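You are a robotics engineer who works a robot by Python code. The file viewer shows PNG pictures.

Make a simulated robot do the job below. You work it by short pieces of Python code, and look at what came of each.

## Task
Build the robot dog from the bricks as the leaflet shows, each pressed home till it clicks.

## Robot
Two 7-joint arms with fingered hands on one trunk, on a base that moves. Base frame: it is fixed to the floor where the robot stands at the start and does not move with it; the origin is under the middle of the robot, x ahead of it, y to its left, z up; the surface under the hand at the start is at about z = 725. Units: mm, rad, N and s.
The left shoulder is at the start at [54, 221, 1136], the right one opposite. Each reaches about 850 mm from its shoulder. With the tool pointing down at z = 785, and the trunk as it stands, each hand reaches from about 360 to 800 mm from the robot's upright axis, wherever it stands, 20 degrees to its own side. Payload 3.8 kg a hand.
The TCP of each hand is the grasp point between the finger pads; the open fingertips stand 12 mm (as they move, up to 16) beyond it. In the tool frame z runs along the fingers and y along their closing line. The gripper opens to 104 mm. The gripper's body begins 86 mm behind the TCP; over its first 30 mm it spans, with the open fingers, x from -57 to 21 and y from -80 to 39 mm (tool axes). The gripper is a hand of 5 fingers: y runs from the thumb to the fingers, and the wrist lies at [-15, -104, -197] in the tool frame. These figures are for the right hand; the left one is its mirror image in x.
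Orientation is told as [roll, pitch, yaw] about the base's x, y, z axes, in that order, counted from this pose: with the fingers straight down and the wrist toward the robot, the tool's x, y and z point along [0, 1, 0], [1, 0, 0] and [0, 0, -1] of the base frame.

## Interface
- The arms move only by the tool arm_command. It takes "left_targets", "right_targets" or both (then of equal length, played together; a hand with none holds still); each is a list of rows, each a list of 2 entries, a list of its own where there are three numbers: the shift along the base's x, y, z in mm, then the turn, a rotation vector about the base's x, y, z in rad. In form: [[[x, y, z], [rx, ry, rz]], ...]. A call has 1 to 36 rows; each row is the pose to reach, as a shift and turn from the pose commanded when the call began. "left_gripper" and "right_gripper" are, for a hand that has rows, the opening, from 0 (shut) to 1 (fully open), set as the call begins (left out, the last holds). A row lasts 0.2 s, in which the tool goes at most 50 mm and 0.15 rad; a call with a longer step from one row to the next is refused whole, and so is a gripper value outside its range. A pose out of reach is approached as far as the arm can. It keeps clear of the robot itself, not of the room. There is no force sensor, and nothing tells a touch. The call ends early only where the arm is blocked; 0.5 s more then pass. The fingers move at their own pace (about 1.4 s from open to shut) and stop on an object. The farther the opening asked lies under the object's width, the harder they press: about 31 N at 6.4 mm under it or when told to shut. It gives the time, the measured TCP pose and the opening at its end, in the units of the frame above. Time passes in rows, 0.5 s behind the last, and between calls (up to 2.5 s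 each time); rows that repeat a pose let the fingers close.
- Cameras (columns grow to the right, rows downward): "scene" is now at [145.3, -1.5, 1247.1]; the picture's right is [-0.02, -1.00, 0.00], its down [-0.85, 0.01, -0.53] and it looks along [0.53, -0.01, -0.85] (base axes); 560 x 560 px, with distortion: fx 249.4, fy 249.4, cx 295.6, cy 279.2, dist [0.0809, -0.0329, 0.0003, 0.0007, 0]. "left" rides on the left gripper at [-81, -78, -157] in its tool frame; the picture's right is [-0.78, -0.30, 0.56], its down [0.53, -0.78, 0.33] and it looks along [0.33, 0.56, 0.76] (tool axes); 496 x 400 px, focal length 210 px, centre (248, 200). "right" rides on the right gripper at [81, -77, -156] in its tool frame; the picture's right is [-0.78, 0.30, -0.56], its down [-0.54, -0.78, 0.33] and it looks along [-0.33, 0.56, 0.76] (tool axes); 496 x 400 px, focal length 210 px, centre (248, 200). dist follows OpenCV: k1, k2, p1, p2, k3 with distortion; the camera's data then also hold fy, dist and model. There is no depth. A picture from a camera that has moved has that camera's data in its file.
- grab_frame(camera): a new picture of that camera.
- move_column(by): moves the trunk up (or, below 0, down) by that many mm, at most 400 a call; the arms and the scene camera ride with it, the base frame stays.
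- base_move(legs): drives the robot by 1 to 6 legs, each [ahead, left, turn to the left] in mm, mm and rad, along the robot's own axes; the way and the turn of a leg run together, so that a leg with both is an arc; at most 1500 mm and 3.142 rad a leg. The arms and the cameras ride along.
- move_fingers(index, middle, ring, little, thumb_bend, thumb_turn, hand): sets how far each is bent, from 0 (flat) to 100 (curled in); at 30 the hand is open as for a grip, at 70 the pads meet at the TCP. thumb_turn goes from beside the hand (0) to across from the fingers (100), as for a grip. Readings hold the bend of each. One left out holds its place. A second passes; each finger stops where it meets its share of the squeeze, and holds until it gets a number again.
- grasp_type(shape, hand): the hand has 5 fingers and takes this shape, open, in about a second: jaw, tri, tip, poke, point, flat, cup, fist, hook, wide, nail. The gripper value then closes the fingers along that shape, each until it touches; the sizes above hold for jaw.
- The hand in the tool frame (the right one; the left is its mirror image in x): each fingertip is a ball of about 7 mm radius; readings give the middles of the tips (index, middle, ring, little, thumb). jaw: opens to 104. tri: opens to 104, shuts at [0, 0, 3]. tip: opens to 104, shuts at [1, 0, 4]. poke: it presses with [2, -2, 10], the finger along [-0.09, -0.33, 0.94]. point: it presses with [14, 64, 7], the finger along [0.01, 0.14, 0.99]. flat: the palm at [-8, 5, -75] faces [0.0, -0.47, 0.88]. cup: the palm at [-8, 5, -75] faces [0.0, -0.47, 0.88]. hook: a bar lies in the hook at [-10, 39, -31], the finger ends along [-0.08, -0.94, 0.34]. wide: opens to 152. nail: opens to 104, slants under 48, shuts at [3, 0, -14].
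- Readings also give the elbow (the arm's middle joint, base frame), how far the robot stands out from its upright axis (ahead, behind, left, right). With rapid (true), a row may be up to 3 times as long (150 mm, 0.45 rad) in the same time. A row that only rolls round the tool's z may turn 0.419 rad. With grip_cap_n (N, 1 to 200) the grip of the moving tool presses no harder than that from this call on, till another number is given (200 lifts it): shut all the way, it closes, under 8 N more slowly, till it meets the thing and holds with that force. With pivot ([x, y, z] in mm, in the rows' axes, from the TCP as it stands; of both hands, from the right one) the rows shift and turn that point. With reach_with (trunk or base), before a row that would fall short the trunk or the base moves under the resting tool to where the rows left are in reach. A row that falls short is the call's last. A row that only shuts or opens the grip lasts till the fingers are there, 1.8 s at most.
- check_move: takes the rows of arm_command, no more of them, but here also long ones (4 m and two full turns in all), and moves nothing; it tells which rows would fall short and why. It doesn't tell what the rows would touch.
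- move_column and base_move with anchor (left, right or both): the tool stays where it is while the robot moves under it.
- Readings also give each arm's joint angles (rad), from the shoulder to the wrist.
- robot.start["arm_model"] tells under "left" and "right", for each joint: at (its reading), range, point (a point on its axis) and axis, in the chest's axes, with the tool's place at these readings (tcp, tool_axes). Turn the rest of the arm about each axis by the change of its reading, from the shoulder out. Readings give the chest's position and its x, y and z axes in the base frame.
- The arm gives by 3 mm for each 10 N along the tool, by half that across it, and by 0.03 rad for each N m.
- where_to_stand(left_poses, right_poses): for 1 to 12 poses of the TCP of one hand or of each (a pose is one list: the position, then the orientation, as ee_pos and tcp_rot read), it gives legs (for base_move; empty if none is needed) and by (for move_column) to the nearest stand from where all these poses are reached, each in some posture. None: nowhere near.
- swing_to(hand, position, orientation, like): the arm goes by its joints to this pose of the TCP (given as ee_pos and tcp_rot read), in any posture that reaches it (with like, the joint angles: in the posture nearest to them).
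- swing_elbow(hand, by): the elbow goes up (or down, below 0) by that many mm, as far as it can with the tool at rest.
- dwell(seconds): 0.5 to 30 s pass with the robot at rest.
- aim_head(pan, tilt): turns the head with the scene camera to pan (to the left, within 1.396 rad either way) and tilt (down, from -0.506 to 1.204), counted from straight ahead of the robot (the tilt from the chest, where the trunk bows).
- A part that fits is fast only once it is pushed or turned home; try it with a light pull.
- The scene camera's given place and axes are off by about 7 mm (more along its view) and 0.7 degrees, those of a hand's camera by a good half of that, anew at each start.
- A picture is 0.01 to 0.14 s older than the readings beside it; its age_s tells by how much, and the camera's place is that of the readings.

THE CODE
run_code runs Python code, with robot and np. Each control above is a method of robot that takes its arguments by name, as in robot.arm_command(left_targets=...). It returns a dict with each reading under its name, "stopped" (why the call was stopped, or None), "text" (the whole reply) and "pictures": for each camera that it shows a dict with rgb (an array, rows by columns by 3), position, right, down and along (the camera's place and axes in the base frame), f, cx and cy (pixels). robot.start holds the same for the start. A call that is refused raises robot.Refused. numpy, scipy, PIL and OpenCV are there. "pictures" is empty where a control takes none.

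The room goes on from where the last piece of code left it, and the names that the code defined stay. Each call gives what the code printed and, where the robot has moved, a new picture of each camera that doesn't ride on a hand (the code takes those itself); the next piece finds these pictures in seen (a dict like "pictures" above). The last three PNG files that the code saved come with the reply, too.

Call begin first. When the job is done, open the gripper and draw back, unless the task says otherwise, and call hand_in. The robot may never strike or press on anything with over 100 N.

Request:
begin()

```text
The code runs in /workdir/runs/start0.
clock: 0.0
left_ee_pos: [509.5, 186.9, 986.5]
left_tcp_rot: [-0.001, 0.001, 0.001]
left_width: 103.8
left_shape: jaw
left_bend: [30.0, 30.0, 30.0, 30.0, 30.0, 97.0]
left_fingertips: [[-6.7, 57.9, 3.0], [10.8, 59.0, 3.8], [27.9, 60.2, -0.5], [42.8, 56.4, -19.0], [0.3, -58.8, 2.1]]
left_joint angles: [0.742, 0.284, -0.192, 2.131, 0.295, -1.998, 0.342]
left_elbow: [234.6, 298.4, 918.5]
right_ee_pos: [444.5, -274.9, 1049.3]
right_tcp_rot: [0.0, 0.001, -0.001]
right_width: 103.6
right_shape: jaw
right_bend: [30.0, 30.0, 30.0, 30.0, 30.0, 97.0]
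right_fingertips: [[6.1, 58.0, 3.0], [-11.3, 58.9, 4.2], [-27.3, 58.6, -0.5], [-43.5, 56.8, -18.4], [0.1, -59.5, 1.8]]
right_joint angles: [0.862, 1.185, -0.232, 2.279, 1.175, -1.7, 0.74]
right_elbow: [150.3, -488.6, 1066.1]
trunk travel left (down, up): [-215.0, 242.0]
robot x, y, heading: [-3.6, 0.5, 0.001]
stands out: [585.0, 316.0, 361.0, 568.0]
chest position: [14.6, 0.2, 1141.6]
chest axes: [[0.9881, 0.0, -0.1537], [0.0, 1.0, 0.0], [0.1537, 0.0, 0.9881]]
head pan, tilt: [-0.017, 0.864]
at 0 s; pictures: scene
```

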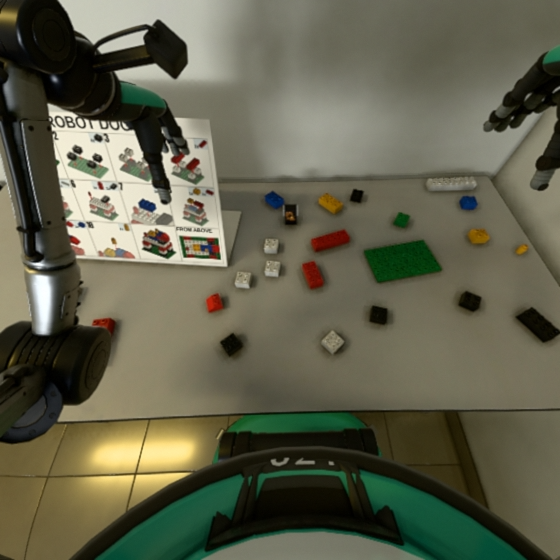

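```python
import numpy as np, cv2
from PIL import Image
print(robot.start.keys())
print(robot.start['arm_model'])
for c in ['scene','left','right']:
    r=robot.grab_frame(camera=c)
    p=r['pictures'][c]
    print(c,{k:(v if k!='rgb' else v.shape) for k,v in p.items()})
    Image.fromarray(p['rgb']).resize((p['rgb'].shape[1]*2,p['rgb'].shape[0]*2),Image.LANCZOS).save(c+'.png')
print(r['text'])
```

```text
dict_keys(['stopped', 'text', 'clock', 'left_ee_pos', 'left_tcp_rot', 'left_width', 'left_shape', 'left_bend', 'left_fingertips', 'left_joint angles', 'left_elbow', 'right_ee_pos', 'right_tcp_rot', 'right_width', 'right_shape', 'right_bend', 'right_fingertips', 'right_joint angles', 'right_elbow', 'trunk travel left (down, up)', 'robot x, y, heading', 'stands out', 'chest position', 'chest axes', 'head pan, tilt', 'pictures', 'arm_model'])
{'left': {'at': [0.74229, 0.28484, -0.19268, 2.13017, 0.29479, -1.99875, 0.34174], 'range': [[-1.15192, 2.96706], [-0.40143, 2.56563], [-2.56563, 2.56563], [0.03491, 2.51327], [-2.86234, 2.86234], [-2.00713, 2.00713], [-3.00197, 3.00197]], 'point': [[39.7, 152.1, 0.2], [39.7, 221.2, 0.2], [96.5, 245.8, -61.7], [251.7, 297.8, -187.8], [311.3, 269.9, -100.8], [378.0, 201.9, 100.8], [417.5, 201.9, 62.5]], 'axis': [[0.0, -1.0, 0.0], [0.7367, 0.0, 0.6762], [-0.6489, -0.281, 0.707], [0.0454, -0.9419, -0.3327], [-0.2994, 0.3049, -0.9041], [-0.2335, -0.9422, -0.2404], [-0.7175, 0.0001, 0.6966]], 'slides': [False, False, False, False, False, False, False], 'tcp': [511.6, 186.9, -78.0], 'tool_axes': [[0.0, 1.0, -0.0001], [0.9881, 0.0, 0.1538], [0.1538, -0.0001, -0.9881]]}, 'right': {'at': [0.86254, 1.18595, -0.23213, 2.27923, 1.17408, -1.69995, 0.7395], 'range': [[-1.15192, 2.96706], [-0.40143, 2.56563], [-2.56563, 2.56563], [0.03491, 2.51327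], [-2.86234, 2.86234], [-2.00713, 2.00713], [-3.00197, 3.00197]], 'point': [[39.7, -152.0, 0.2], [39.7, -221.0, 0.2], [64.7, -302.2, -21.2], [146.5, -489.1, -53.3], [212.1, -438.1, 17.3], [305.3, -289.0, 154.5], [344.8, -289.0, 116.1]], 'axis': [[0.0, -1.0, 0.0], [-0.6503, 0.0, -0.7597], [0.2852, -0.9268, -0.2442], [-0.5355, -0.3654, 0.7614], [0.4181, 0.6686, 0.6149], [0.4698, -0.7385, 0.4836], [0.7172, 0.0, -0.6969]], 'slides': [False, False, False, False, False, False, False], 'tcp': [438.8, -274.0, -24.4], 'tool_axes': [[-0.0003, 1.0, -0.0003], [0.9882, 0.0003, 0.1534], [0.1534, -0.0003, -0.9882]]}}
scene {'position': array([ 145.3,   -1.5, 1247.1]), 'right': array([-0.0167, -0.9999,  0.0026]), 'down': array([-0.8508,  0.0129, -0.5253]), 'along': array([ 0.5252, -0.011 , -0.8509]), 'f': 249.4, 'cx': 295.6, 'cy': 279.2, 'fy': 249.4, 'dist': array([ 0.0809, -0.0329,  0.0003,  0.0007,  0.    ]), 'model': 'radial', 'age_s': 0.053, 'rgb': (560, 560, 3)}
left {'position': array([ 430.9,  105.1, 1142.5]), 'right': array([-0.2962, -0.7751, -0.5581]), 'down': array([-0.7764,  0.5357, -0.3321]), 'along': array([ 0.5564,  0.3348, -0.7604]), 'f': 209.8, 'cx': 248.0, 'cy': 200.0, 'age_s': 0.043, 'rgb': (400, 496, 3)}
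right {'position': array([ 368.6, -193.3, 1204.4]), 'right': array([ 0.2961, -0.7758,  0.5572]), 'down': array([-0.7772, -0.5347, -0.3316]), 'along': array([ 0.5551, -0.3349, -0.7613]), 'f': 209.8, 'cx': 248.0, 'cy': 200.0, 'age_s': 0.037, 'rgb': (400, 496, 3)}
taken
at 0 s; pictures: scene.png, left.png, right.png
```

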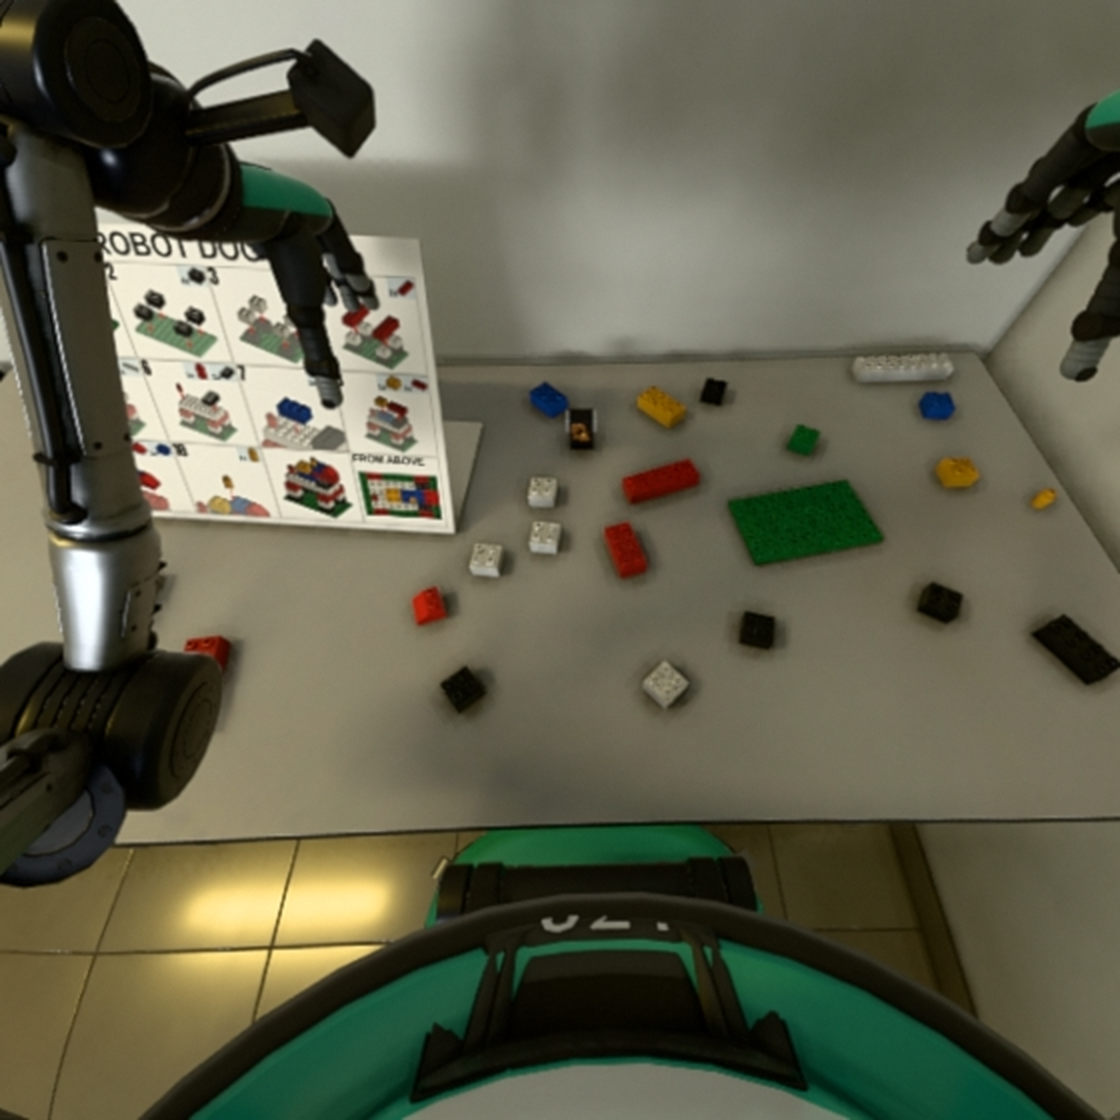

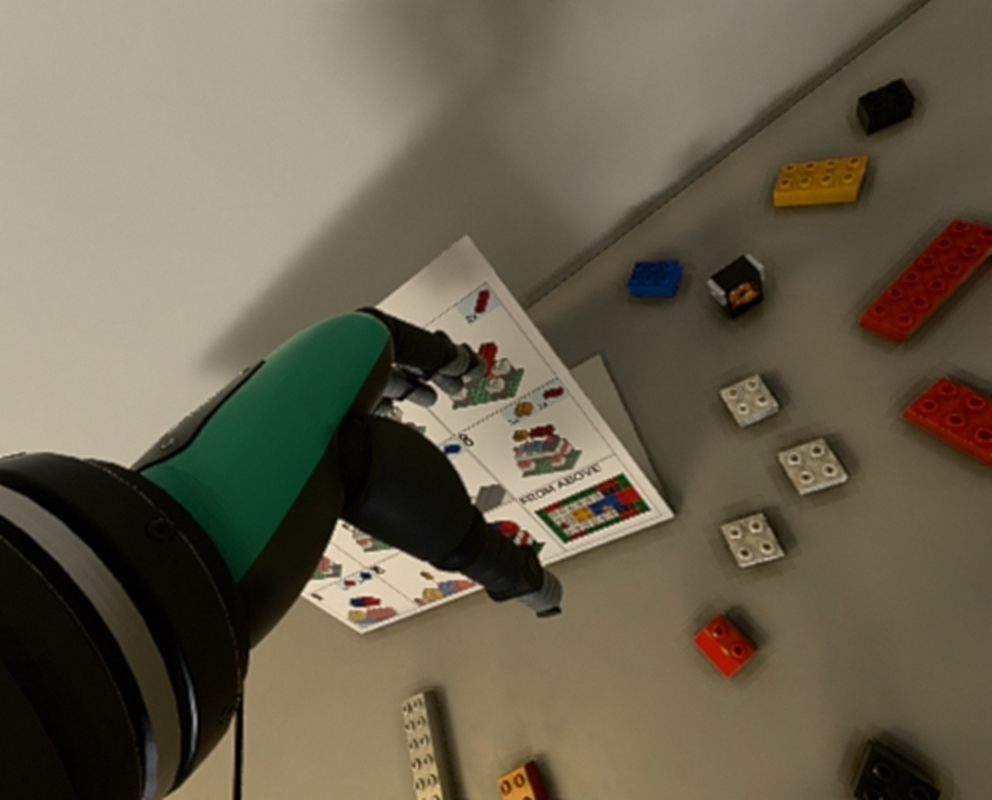

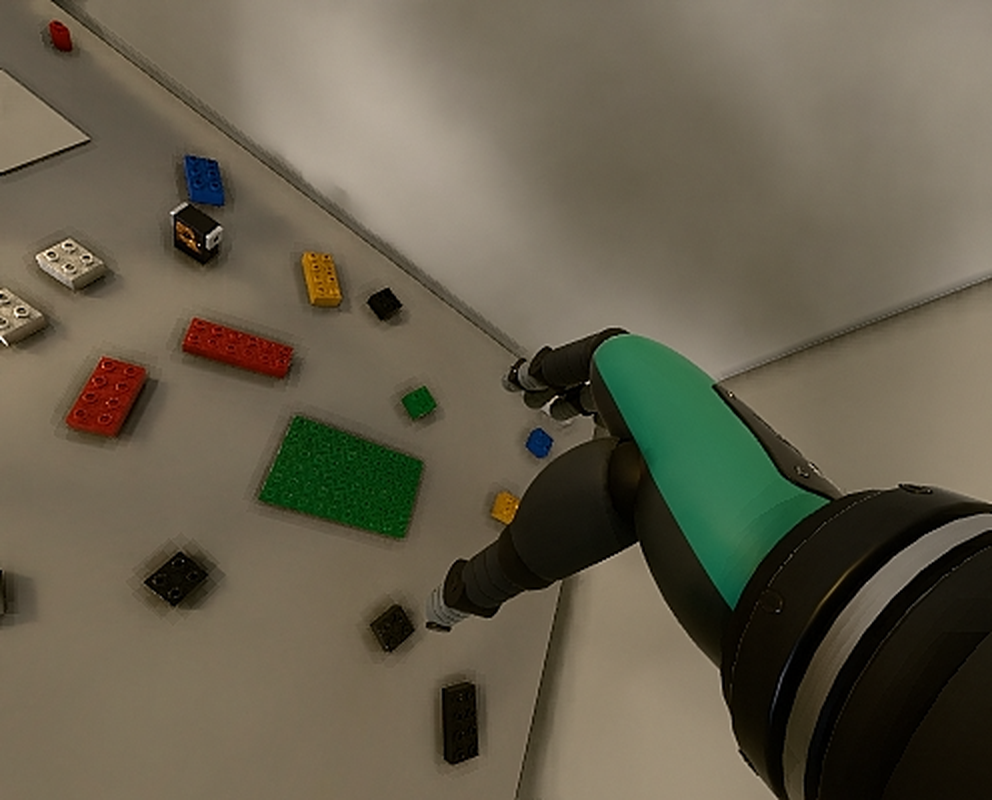

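```python
from scipy.spatial.transform import Rotation as Rot
import pickle, os
R0=np.array([[0,1,0],[1,0,0],[0,0,-1.]]).T
def rpy2R(rpy): return Rot.from_euler('xyz',rpy).as_matrix()@R0
def R2rpy(R): return Rot.from_matrix(R@R0.T).as_euler('xyz')
def ray(p,u,v):
    u=np.atleast_1d(u).astype(float);v=np.atleast_1d(v).astype(float)
    if 'dist' in p and p['dist'] is not None:
        K=np.array([[p['f'],0,p['cx']],[0,p.get('fy',p['f']),p['cy']],[0,0,1]])
        xy=cv2.undistortPointsIter(np.stack([u,v],1).reshape(-1,1,2),K,np.array(p['dist'],float),None,None,(3,50,1e-8)).reshape(-1,2)
    else:
        xy=np.stack([(u-p['cx'])/p['f'],(v-p['cy'])/p['f']],1)
    d=xy[:,:1]*p['right']+xy[:,1:]*p['down']+p['along']
    return d/np.linalg.norm(d,axis=1,keepdims=True)
def hit(p,u,v,z=725):
    d=ray(p,u,v); t=(z-p['position'][2])/d[:,2]
    return (p['position']+d*t[:,None]).squeeze()
def proj(p,X):
    X=np.asarray(X,float); sh=X.shape[:-1]
    X=X.reshape(-1,3)-p['position']
    z=X@p['along']; x=X@p['right']/z; y=X@p['down']/z
    if 'dist' in p and p['dist'] is not None:
        k1,k2,p1,p2,k3=p['dist']; r2=x*x+y*y
        f=1+k1*r2+k2*r2*r2+k3*r2**3
        x,y=x*f+2*p1*x*y+p2*(r2+2*x*x), y*f+p1*(r2+2*y*y)+2*p2*x*y
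    uv=np.stack([x*p['f']+p['cx'],y*p.get('fy',p['f'])+p['cy']],1)
    uv[z<1]=-1e4
    return uv.reshape(sh+(2,))
S0=robot.start['pictures']['scene']
pts={'leaf_br':(227,266),'leaf_b':(75,258),'plate1':(364,250),'plate2':(424,240),'plate3':(442,269),'plate4':(378,282),'tableback':(300,180),'tablefront':(300,413),'tbr':(494,176),'black24':(538,325),'whitelong':(451,185),'redL':(104,327)}
for k,(u,v) in pts.items(): print(k,hit(S0,u,v).round())
```

```text
leaf_br [509. 164. 725.]
leaf_b [538. 539. 725.]
plate1 [ 555. -190.  725.]
plate2 [ 585. -353.  725.]
plate3 [ 492. -370.  725.]
plate4 [ 457. -208.  725.]
tableback [842. -29. 725.]
tablefront [181. -11. 725.]
tbr [ 839. -636.  725.]
black24 [ 346. -521.  725.]
whitelong [ 802. -493.  725.]
redL [354. 402. 725.]
at 0 s; pictures: none, as the robot has not moved
```

```python
def tri(obs):
    A=np.zeros((3,3));b=np.zeros(3)
    for p,u,v in obs:
        d=ray(p,u,v)[0]; M=np.eye(3)-np.outer(d,d); A+=M; b+=M@p['position']
    X=np.linalg.solve(A,b)
    return X,[np.round(proj(p,X)-np.array([u,v]),1) for p,u,v in obs]
L0=robot.grab_frame(camera='left')['pictures']['left']
Rr0=robot.grab_frame(camera='right')['pictures']['right']
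print(tri([(S0,209.5,119),(L0,233,118)]))
print(tri([(S0,227,266),(L0,337,258)]))
print(hit(L0,180,316,730))
print(tri([(S0,241,211),(L0,299,177),(Rr0,45,70)]))
print(tri([(S0,364,250),(Rr0,148,208)]))
print(tri([(S0,442,269),(Rr0,202,268)]))
r=robot.dwell(seconds=0.5); print(r['text'])
```

```text
(array([645.87275889, 148.43664509, 999.00633692]), [array([-0.4,  0.3]), array([ 0.2, -0.8])])
(array([515.02343369, 166.07739184, 717.2456493 ]), [array([ 0.3, -0.1]), array([-0.3,  0.3])])
[551.50804329 581.97056946 730.        ]
(array([714.35856116, 148.89371881, 710.44794932]), [array([0.8, 1.4]), array([0.6, 0.7]), array([ 0.2, -3.2])])
(array([ 541.51188743, -185.47984525,  740.461621  ]), [array([0.6, 0.5]), array([-0.2, -0.8])])
(array([ 476.29863237, -350.07486694,  750.36395157]), [array([-1. , -0.5]), array([0.4, 1. ])])
clock: 0.5
left_ee_pos: [509.5, 187.0, 986.5]
left_tcp_rot: [-0.001, 0.001, 0.001]
left_width: 103.8
left_shape: jaw
left_bend: [30.0, 30.0, 30.0, 30.0, 30.0, 97.0]
left_fingertips: [[-6.7, 57.9, 3.0], [10.8, 59.0, 3.8], [27.9, 60.2, -0.5], [42.8, 56.4, -19.0], [0.3, -58.8, 2.1]]
left_joint angles: [0.742, 0.284, -0.192, 2.131, 0.295, -1.998, 0.342]
left_elbow: [234.6, 298.4, 918.5]
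right_ee_pos: [444.5, -274.9, 1049.3]
right_tcp_rot: [0.0, 0.001, -0.001]
right_width: 103.6
right_shape: jaw
right_bend: [30.0, 30.0, 30.0, 30.0, 30.0, 97.0]
right_fingertips: [[6.1, 58.0, 3.0], [-11.3, 58.9, 4.2], [-27.3, 58.6, -0.5], [-43.5, 56.8, -18.4], [0.1, -59.5, 1.8]]
right_joint angles: [0.862, 1.185, -0.232, 2.279, 1.175, -1.7, 0.74]
right_elbow: [150.3, -488.6, 1066.1]
trunk travel left (down, up): [-215.0, 242.0]
robot x, y, heading: [-3.6, 0.5, 0.001]
stands out: [585.0, 316.0, 361.0, 568.0]
chest position: [14.6, 0.2, 1141.6]
chest axes: [[0.9881, 0.0, -0.1537], [0.0, 1.0, 0.0001], [0.1537, -0.0001, 0.9881]]
head pan, tilt: [-0.017, 0.864]
at 1 s; pictures: scene
```

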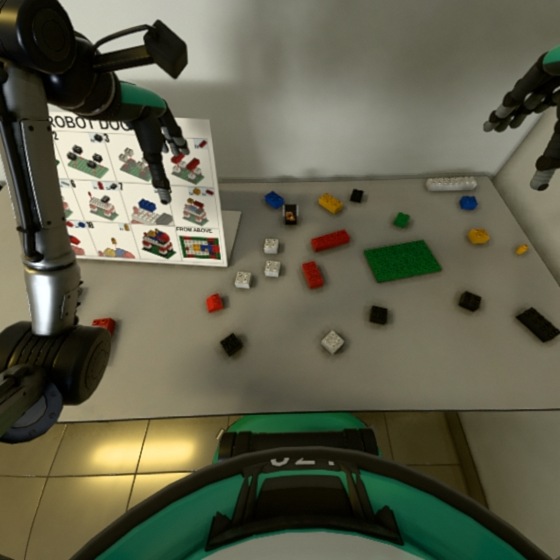

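```python
ST={'r':r}
LOG=[]
def upd(r):
    if 'left_ee_pos' in r: ST['r']=r
    if r.get('stopped'): print('STOPPED:',r['stopped'])
    return r
def pose(h):
    r=ST['r']; return np.array(r[h+'_ee_pos'],float), rpy2R(r[h+'_tcp_rot'])
def rows_for(dp,dr,step=35,rstep=0.11):
    n=int(max(1,np.ceil(np.linalg.norm(dp)/step),np.ceil(np.linalg.norm(dr)/rstep)))
    return [[(dp*(i+1)/n).tolist(),(dr*(i+1)/n).tolist()] for i in range(n)]
def rel(h,dp,dr=(0,0,0),step=35,rstep=0.11,grip=None,hold=0,**kw):
    rows=rows_for(np.array(dp,float),np.array(dr,float),step,rstep)
    rows+= [rows[-1]]*hold
    a={h+'_targets':rows}
    if grip is not None: a[h+'_gripper']=grip
    a.update(kw)
    return upd(robot.arm_command(**a))
def delta(h,P,R):
    p,Rc=pose(h)
    if R is None: R=Rc
    return np.array(P,float)-p, Rot.from_matrix(R@Rc.T).as_rotvec()
def chk(h,P,R=None):
    dp,dr=delta(h,P,R)
    return robot.check_move(**{h+'_targets':rows_for(dp,dr)})['text']
def go(h,P,R=None,step=35,rstep=0.11,grip=None,quiet=False,**kw):
    dp,dr=delta(h,P,R)
    r=rel(h,dp,dr,step,rstep,grip,**kw)
    e,er=delta(h,P,R)
    if not quiet or np.linalg.norm(e)>3: print(h,'at',r[h+'_ee_pos'],r[h+'_tcp_rot'],'err',e.round(1),er.round(3),'w',r[h+'_width'])
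    return r
PICS=[]
def snap(c,name=None,scale=2):
    r=robot.grab_frame(camera=c); p=dict(r['pictures'][c]); p['cam']=c; p['st']={k:v for k,v in ST['r'].items() if k not in('pictures','text')}
    p['id']=len(PICS); PICS.append(p)
    if name: Image.fromarray(p['rgb']).resize((int(p['rgb'].shape[1]*scale),int(p['rgb'].shape[0]*scale)),Image.LANCZOS).save(name+'.png')
    return p
# camera in tool frame
CAM={}
for h,p in (('left',L0),('right',Rr0)):
    P,R=pose(h)
    CAM[h]=(R.T@(p['position']-P), R.T@np.stack([p['right'],p['down'],p['along']],1))
    print(CAM[h])
R=rpy2R([0,-0.45,0])
P=np.array([450,330,900.])
print(chk('left',P,R))
```

```text
(array([ -81.97723937,  -78.83782132, -155.83934085]), array([[-0.77424463,  0.53680874,  0.33500311],
       [-0.2964167 , -0.77553142,  0.55749464],
       [ 0.55917122,  0.33233906,  0.75950826]]))
(array([  81.52405921,  -76.13662402, -155.0239409 ]), array([[-0.77550351, -0.53547693, -0.33434473],
       [ 0.2963183 , -0.77633292,  0.55619564],
       [-0.5574966 ,  0.3323765 ,  0.76074418]]))
every row is in reach
left fingertips at the last pose, as now bent (base frame): [[502.0, 324.0, 922.0], [504.0, 341.0, 921.0], [503.0, 358.0, 925.0], [492.0, 373.0, 941.0], [397.0, 330.0, 872.0]]
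at 1 s; pictures: scene
```

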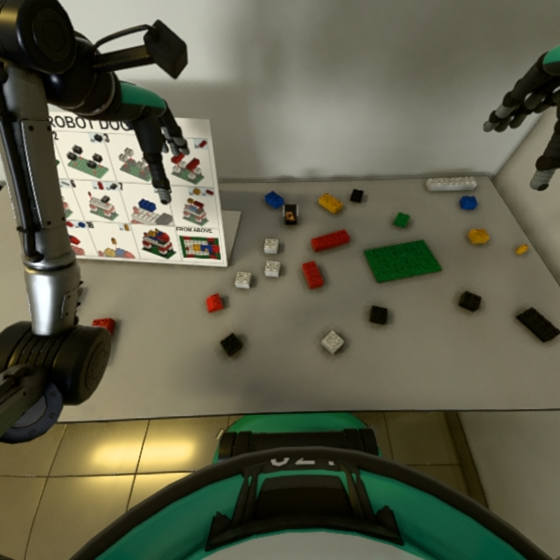

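```python
upd(robot.grasp_type(shape='fist',hand='left'))
R=rpy2R([0,-0.45,0])
go('left',[450,380,920.],R)
p=snap('left','left')
print(ST['r']['left_joint angles'],ST['r']['left_elbow'])
```

```text
left at [448.2, 380.6, 919.9] [-0.003, -0.452, -0.001] err [ 1.8 -0.6  0.1] [0.003 0.002 0.002] w 0.0
[-0.096, 0.284, 0.607, 2.375, 0.717, -1.185, -0.192] [9.2, 319.3, 861.5]
at 4 s; pictures: scene, left.png
```

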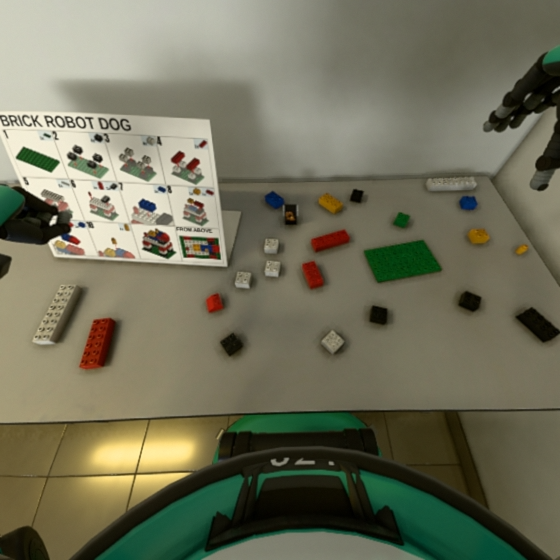

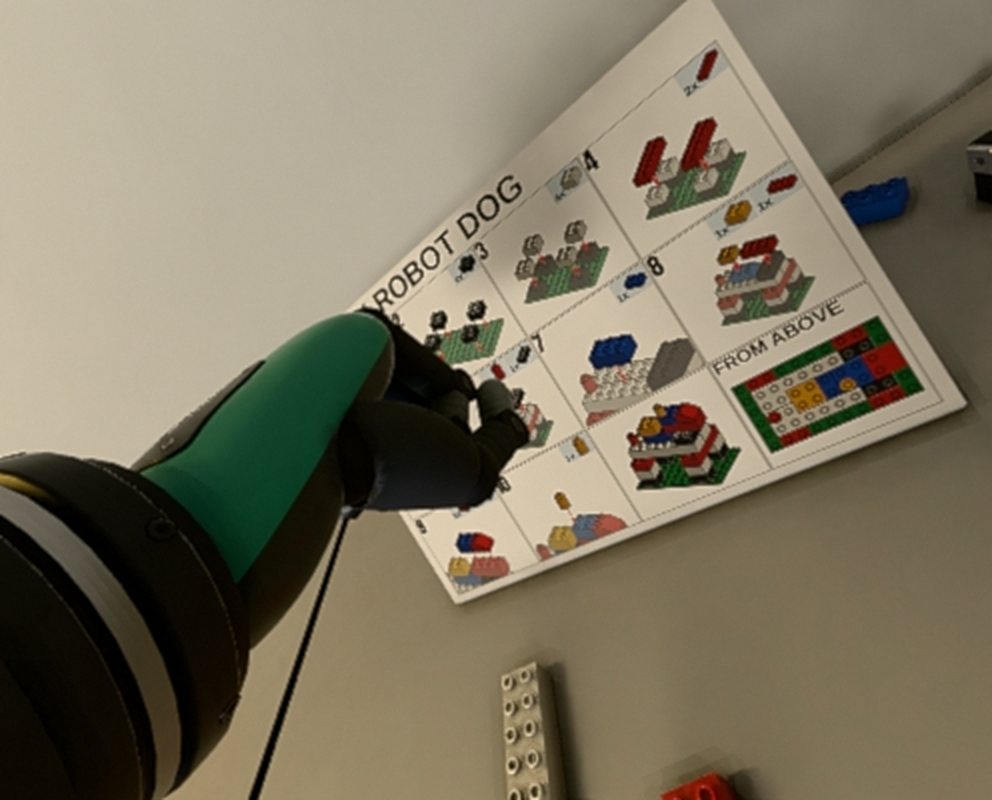

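```python
AM=robot.start['arm_model']
def chest(r=None):
    r=r or ST['r']; return np.array(r['chest position'],float), np.array(r['chest axes'],float).T
def rodr(a,t):
    K=np.array([[0,-a[2],a[1]],[a[2],0,-a[0]],[-a[1],a[0],0]]); return np.eye(3)+np.sin(t)*K+(1-np.cos(t))*K@K
def fk(h,q,ch=None,full=False):
    m=AM[h]; c,C=ch or chest()
    R=np.eye(3);t=np.zeros(3); pts=[];axs=[]
    for i in range(7):
        a=np.array(m['axis'][i]);a=a/np.linalg.norm(a);pt=np.array(m['point'][i])
        pts.append(c+C@(R@pt+t)); axs.append(C@R@a)
        Ri=rodr(a,q[i]-m['at'][i]); ti=pt-Ri@pt
        t=R@ti+t; R=R@Ri
    P=c+C@(R@np.array(m['tcp'])+t); Rt=C@R@np.array(m['tool_axes']).T
    return (P,Rt,np.array(pts),np.array(axs)) if full else (P,Rt)
for h in ('left','right'):
    P,R=fk(h,ST['r'][h+'_joint angles']); print(P,R2rpy(R),ST['r'][h+'_ee_pos'])
print(fk('left',ST['r']['left_joint angles'],full=True)[2].round())
L1=PICS[0]
S1=seen['scene']
BR=tri([(L0,337,258),(L1,483.5,203),(S0,227,266)]);print(BR)
BL=tri([(L0,180,316),(L1,228,302),(S1,54,256.5)]);print(BL)
TR=tri([(L0,233,118),(S0,209.5,119)]);print(TR)
```

```text
[448.12832291 379.79415313 919.2585507 ] [-0.00316712 -0.45030767  0.00069141] [448.2, 380.6, 919.9]
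[ 444.23272389 -273.30879335 1049.78212816] [0.00131421 0.00146696 0.00079173] [444.5, -274.8, 1049.2]
[[  54.  152. 1136.]
 [  54.  222. 1136.]
 [  33.  246. 1054.]
 [   9.  320.  863.]
 [ 101.  356.  909.]
 [ 268.  395. 1051.]
 [ 317.  395. 1026.]]
(array([512.10917617, 163.57811064, 728.04669894]), [array([0.4, 0.5]), array([1.4, 2.4]), array([ 0.2, -1.6])])
(array([552.58217535, 592.56956412, 721.99726464]), [array([-0.3,  0.7]), array([-0.5,  3. ]), array([ 2.1, -2.3])])
(array([645.87275889, 148.43664509, 999.00633692]), [array([ 0.2, -0.8]), array([-0.4,  0.3])])
at 4 s; pictures: none, as the robot has not moved
```

```python
from scipy.optimize import minimize, least_squares
LO=np.array([512.,164,727]); LU=np.array([552.,588,727])-LO; LV=np.array([646.,150,999])-LO
LW=np.linalg.norm(LU); LU/=LW; LV-=LU*(LU@LV); LH=np.linalg.norm(LV); LV/=LH; LN=np.cross(LV,LU)
print(LW,LH,LN)
def leafpt(a,b): # a from left edge, b from top
    return LO+LU*(LW-np.asarray(a))[...,None]+LV*(LH-np.asarray(b))[...,None]
def rectify(p,a0=0,a1=None,b0=0,b1=None,s=3):
    a1=LW if a1 is None else a1; b1=LH if b1 is None else b1
    A,B=np.meshgrid(np.arange(a0,a1,1/s),np.arange(b0,b1,1/s))
    uv=proj(p,leafpt(A,B)).astype(np.float32)
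    return cv2.remap(p['rgb'],uv[...,0],uv[...,1],cv2.INTER_LANCZOS4)
Image.fromarray(rectify(L1)).save('a.png')
def camof(h,P,R):
    t,C=CAM[h]; A=R@C
    return {'position':P+R@t,'right':A[:,0],'down':A[:,1],'along':A[:,2],'f':209.8,'cx':248.,'cy':200.}
mask=np.zeros((400,496),np.uint8)
cv2.fillPoly(mask,[np.array([(0,222),(65,228),(120,175),(180,150),(235,185),(255,188),(270,215),(245,255),(180,260),(128,330),(118,400),(0,400)])],1)
big=np.ones((1200,1296),np.uint8); big[400:800,400:896]=mask
from scipy import ndimage as ndi
SD=ndi.distance_transform_edt(big==0)-ndi.distance_transform_edt(big==1)
HP=np.array([[x,y,z] for x in(-28,58) for y in(-52,41) for z in(-100,-12)],float)
def leafdist(X):
    d=X-LO; a=d@LU;b=d@LV;n=d@LN
    da=np.maximum(0,np.maximum(-a,a-LW));db=np.maximum(0,b-LH)
    return np.where(n>0,np.sqrt(da**2+db**2+n**2),np.sqrt(da**2+db**2)+np.where((da==0)&(db==0),n,0))
rng_=np.array(AM['left']['range'])
def viewcost(q,T,ret=False):
    P,R,pts,_=fk('left',q,full=True)
    c=camof('left',P,R)
    uv=proj(c,T); ua=proj(c,T+LU); ub=proj(c,T+LV)
    if (uv<-5000).any(): return 1e3
    J=np.stack([ua-uv,ub-uv],2); sv=np.linalg.svd(J,compute_uv=False)
    sd=ndi.map_coordinates(SD,[np.clip(uv[:,1]+400,0,1199),np.clip(uv[:,0]+400,0,1295)],order=1)
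    X=np.vstack([P+HP@R.T,c['position'],pts[3],pts[4],pts[5],pts[6],(pts[4]+pts[5])/2]); rad=np.array([0]*8+[40,65,55,55,55,50])
    cl=leafdist(X)-rad; tb=np.where(X[:,0]+rad>170,X[:,2]-rad-725,100)
    body=np.maximum(X[8:,0]-rad[8:]-190,X[8:,1]-rad[8:]-200)
    pen=(np.maximum(0,6-sd)**2).sum()*0.003+(np.maximum(0,30-cl)**2).sum()*0.02+(np.maximum(0,50-tb)**2).sum()*0.02+(np.maximum(0,10-body)**2).sum()*0.01
    val=np.log(sv[:,1]).mean()+0.3*np.log(sv[:,0]).mean()
    if ret: return P.round(),R2rpy(R).round(2),sv.mean(0).round(2),cl.min().round(),tb.min().round(),sd.min().round()
    return pen-val+0.02*((q-q0)**2).sum()
q0=np.array(ST['r']['left_joint angles'])
VP={}
import time;t0=time.time()
for row in range(3):
  for col in range(4):
    a=12+col*100.5;b=42+row*84
    T=leafpt(np.array([a+10,a+90,a+10,a+90,a+50]),np.array([b+15,b+15,b+80,b+80,b+42]))
    best=None
    for s in range(3):
        qs=q0+np.random.randn(7)*0.15*s
        o=minimize(viewcost,np.clip(qs,rng_[:,0]+.1,rng_[:,1]-.1),args=(T,),method='SLSQP',bounds=[(a_+.12,b_-.12) for a_,b_ in rng_],options={'maxiter':60})
        if best is None or o.fun<best.fun: best=o
    VP[row,col]=best.x
    print(row,col,viewcost(best.x,T,True),best.x.round(2),round(time.time()-t0))
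```

```text
425.88261293459726 303.5361111685809 [-0.89214303  0.08416444  0.44384363]
0 0 (array([ 679.,  521., 1017.]), array([ 1.04, -0.52, -0.67]), array([2.1 , 1.31]), np.float64(30.0), np.float64(215.0), np.float64(7.0)) [ 0.54  1.04 -0.16  1.51  0.61 -0.29 -0.41] 2
0 1 (array([622., 521., 942.]), array([-0.64, -0.8 ,  0.99]), array([2.44, 1.65]), np.float64(30.0), np.float64(74.0), np.float64(6.0)) [ 0.41  0.14  0.54  1.7   0.15 -0.44  0.28] 3
0 2 (array([553., 420., 883.]), array([-0.01, -0.45,  0.77]), array([2.73, 1.82]), np.float64(30.0), np.float64(123.0), np.float64(5.0)) [ 0.29  0.68 -0.12  1.99 -0.21 -1.4   1.04] 4
0 3 (array([541., 339., 877.]), array([-0.13, -0.34,  0.51]), array([2.26, 1.57]), np.float64(31.0), np.float64(100.0), np.float64(5.0)) [ 0.18  0.48  0.03  2.14  0.01 -1.27  0.72] 5
1 0 (array([569., 624., 798.]), array([-0.03, -0.41,  0.74]), array([3.13, 2.06]), np.float64(29.0), np.float64(61.0), np.float64(6.0)) [ 0.47  0.34  0.56  1.37 -0.01 -0.77  0.16] 7
1 1 (array([566., 530., 921.]), array([ 1.02, -0.33, -0.19]), array([2.39, 1.63]), np.float64(30.0), np.float64(100.0), np.float64(6.0)) [ 0.15  0.71  0.13  1.88 -0.23 -0.85 -0.03] 8
1 2 (array([514., 435., 805.]), array([-0.08, -0.36,  0.58]), array([2.38, 1.64]), np.float64(30.0), np.float64(69.0), np.float64(6.0)) [ 0.08  0.15  0.37  2.   -0.03 -0.99  0.33] 10
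1 3 (array([474., 268., 773.]), array([-0.11,  0.06,  0.97]), array([2.73, 1.8 ]), np.float64(30.0), np.float64(51.0), np.float64(6.0)) [ 0.19  0.26 -0.16  2.05 -0.23 -1.71  1.14] 11
2 0 (array([548., 646., 800.]), array([ 0.63, -0.37, -0.06]), array([2.28, 1.64]), np.float64(30.0), np.float64(50.0), np.float64(5.0)) [ 0.24  0.55  0.46  1.39  0.49 -0.54 -0.68] 12
2 1 (array([504., 543., 791.]), array([ 0.43, -0.3 ,  0.24]), array([2.19, 1.53]), np.float64(30.0), np.float64(50.0), np.float64(5.0)) [ 0.08  0.41  0.38  1.8   0.01 -0.91 -0.  ] 13
2 2 (array([547., 428., 867.]), array([ 1.13, -0.43, -0.68]), array([2.17, 1.54]), np.float64(30.0), np.float64(62.0), np.float64(9.0)) [-0.07  0.24  0.35  1.98  0.57 -0.33 -1.22] 15
2 3 (array([545., 319., 822.]), array([-0.33, -0.92,  0.32]), array([1.85, 1.39]), np.float64(30.0), np.float64(51.0), np.float64(5.0)) [-0.14  0.16  0.21  1.91  1.18 -0.1  -0.77] 16
at 4 s; pictures: a.png
```

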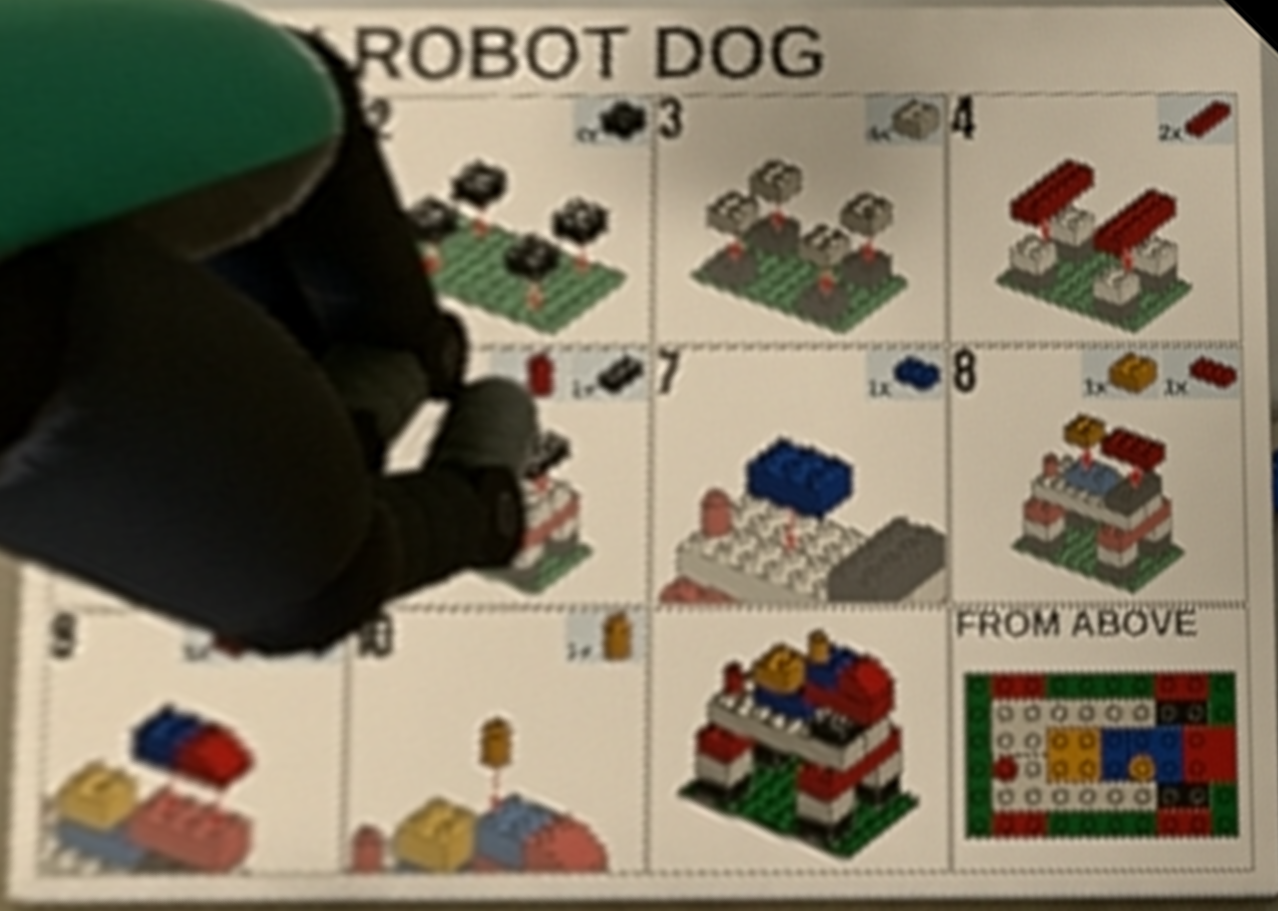

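```python
Rv=rpy2R([-0.05,-0.38,0.6])
base=np.array([514,435,805.])+LN*10
LP={}
go('left',[470,420,900.],Rv)
for row,col in [(0,3),(0,2),(0,1),(0,0),(1,0),(1,1),(1,2),(1,3)]:
    P=base+LU*(2-col)*100.5+LV*(1-row)*84
    print(row,col,(P+HP@Rv.T-LO).dot(LN).min())
    go('left',P,Rv,quiet=True)
    LP[row,col]=snap('left')
def panel(p,row,col,s=5,m=6):
    a=15+col*100;b=32+row*86
    return rectify(p,a-m,a+100+m,b-m,b+86+m,s)
for row in (0,1):
    ims=[panel(LP[row,c],row,c,6) for c in range(4)]
    Image.fromarray(np.vstack([np.hstack(ims[:2]),np.hstack(ims[2:])])).save(f'row{row}.png')
```

```text
left at [471.2, 418.7, 898.8] [-0.045, -0.374, 0.597] err [-1.2  1.3  1.2] [-0.    -0.008  0.001] w 0.0
0 3 39.418362496831186
0 2 39.41836249683118
0 1 39.418362496831186
0 0 39.41836249683117
left at [561.5, 635.1, 886.3] [-0.045, -0.379, 0.602] err [-0.4 -2.6 -1.6] [-0.003 -0.003 -0.004] w 0.0
1 0 39.41836249683119
1 1 39.4183624968312
1 2 39.41836249683119
1 3 39.4183624968312
at 15 s; pictures: scene, row0.png, row1.png
```

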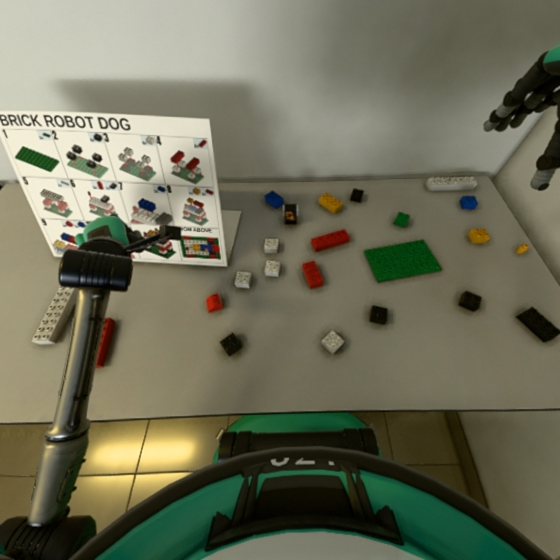

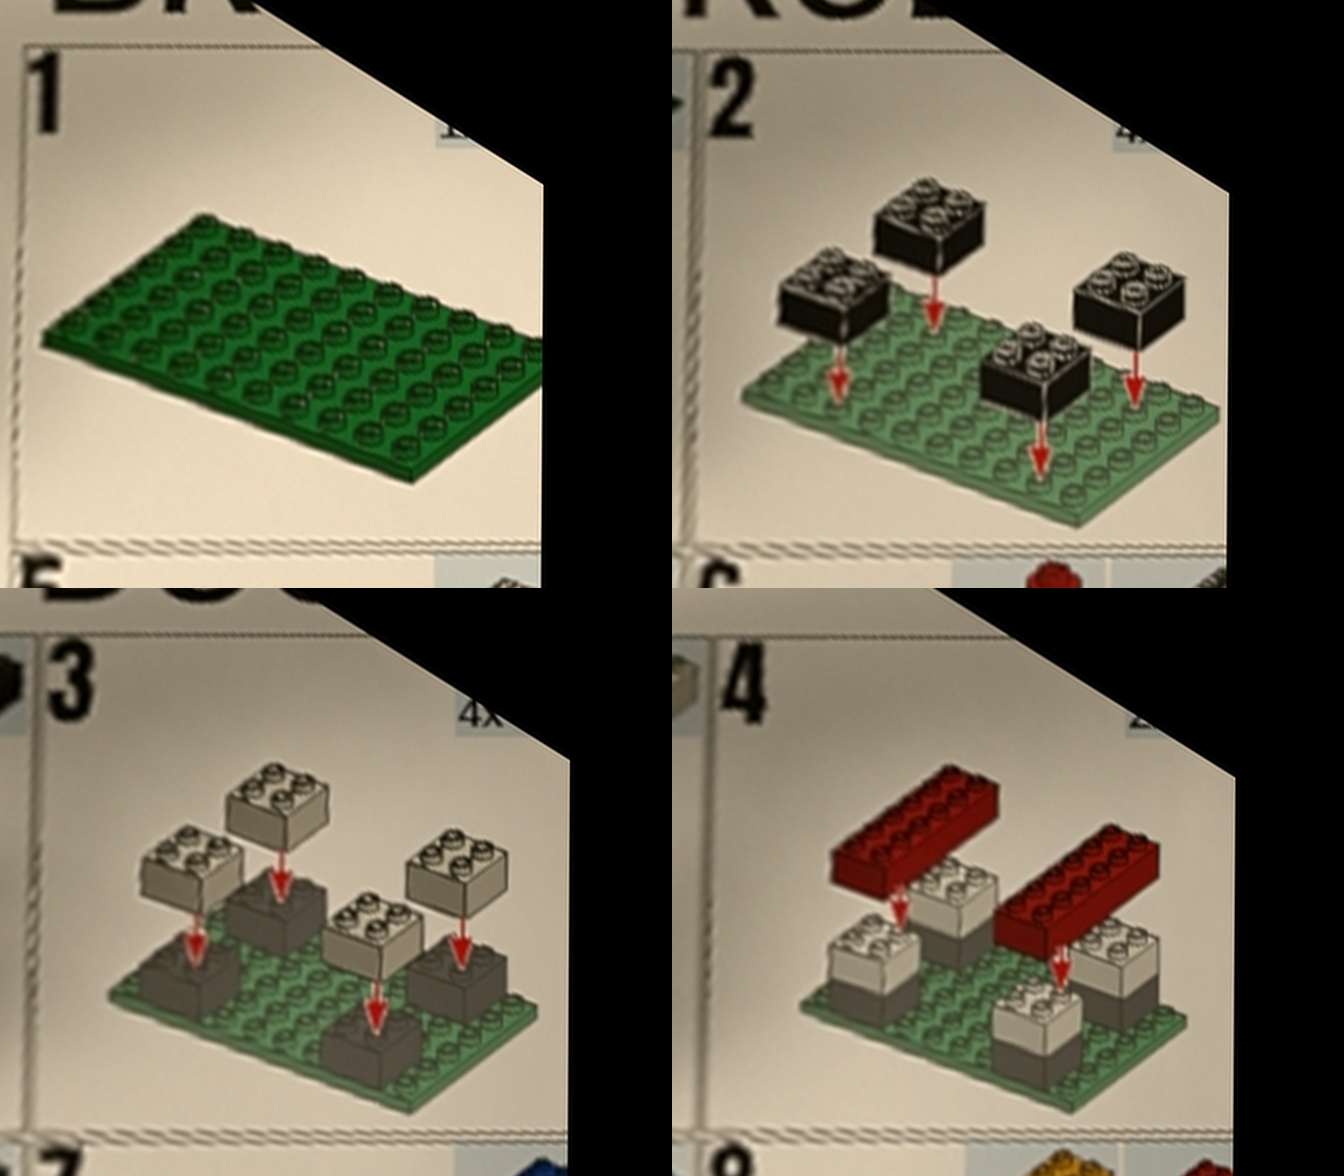

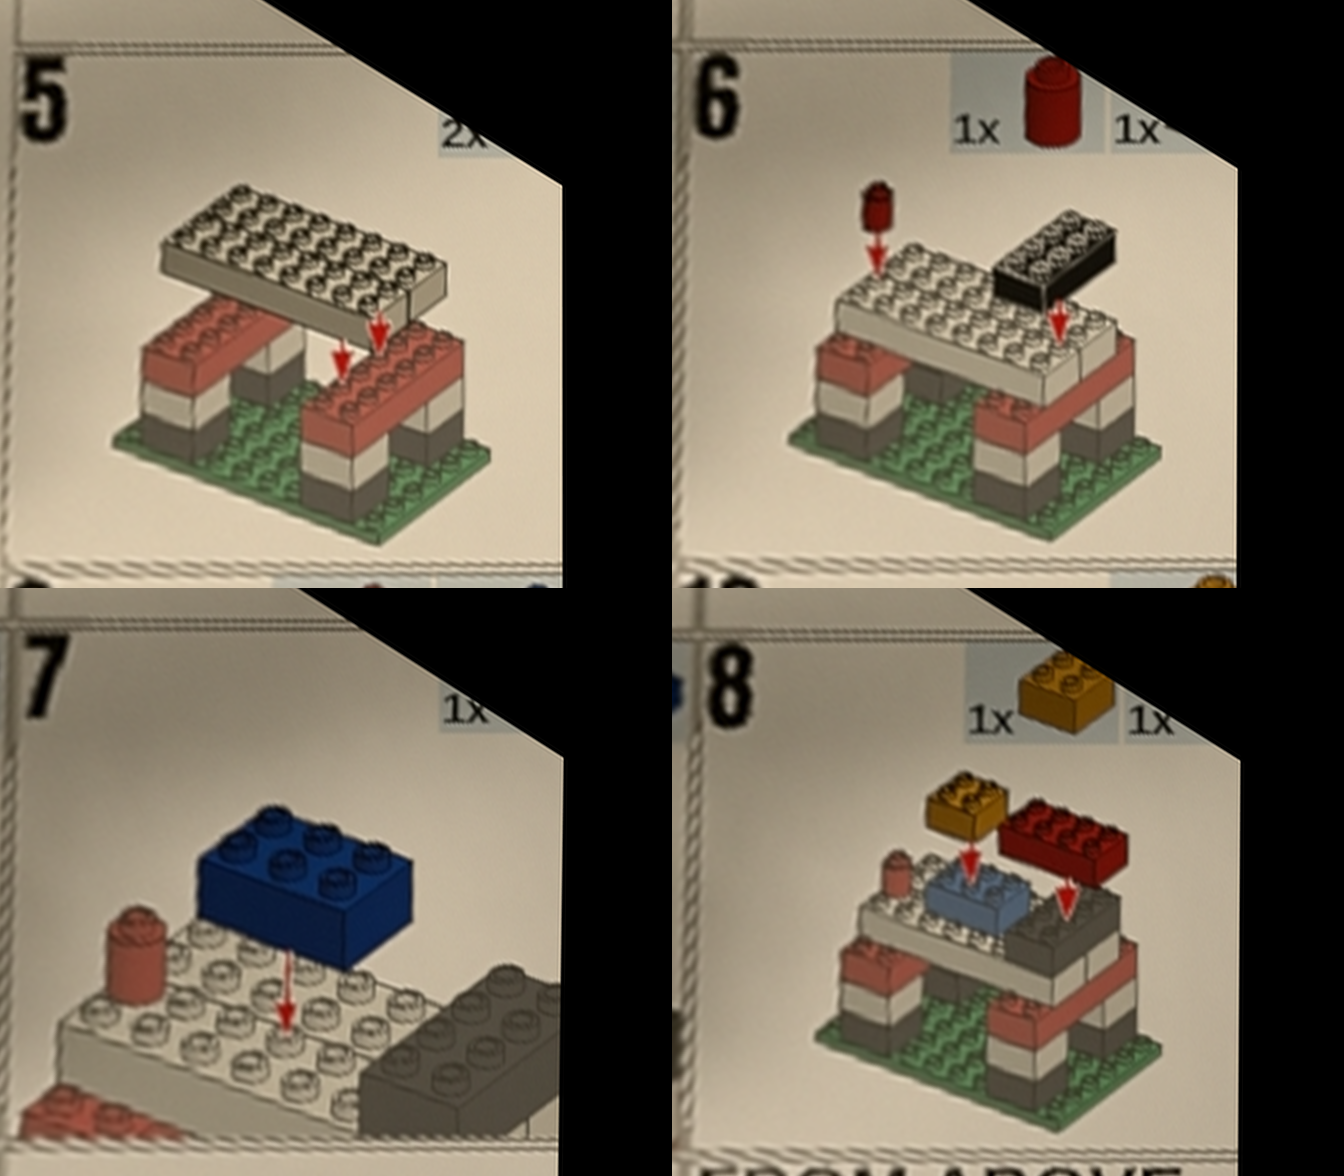

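```python
Rv2=rpy2R([0.0,-0.3,0.45])
LQ={}
base2=np.array([495,385,800.])
print((base2+HP@Rv2.T-LO).dot(LN).min(), (base2+HP@Rv2.T)[:,2].min())
for col in (3,2,1,0):
    P=base2+LU*(2-col)*100.5
    go('left',P,Rv2,quiet=True)
    LQ[col]=snap('left')
for row in (1,2):
    ims=[panel(LQ[c],row,c,6) for c in range(4)]
    Image.fromarray(np.vstack([np.hstack(ims[:2]),np.hstack(ims[2:])])).save(f'row{row}.png')
```

```text
36.333426106419566 796.0969871231176
at 19 s; pictures: scene, row1.png, row2.png
```

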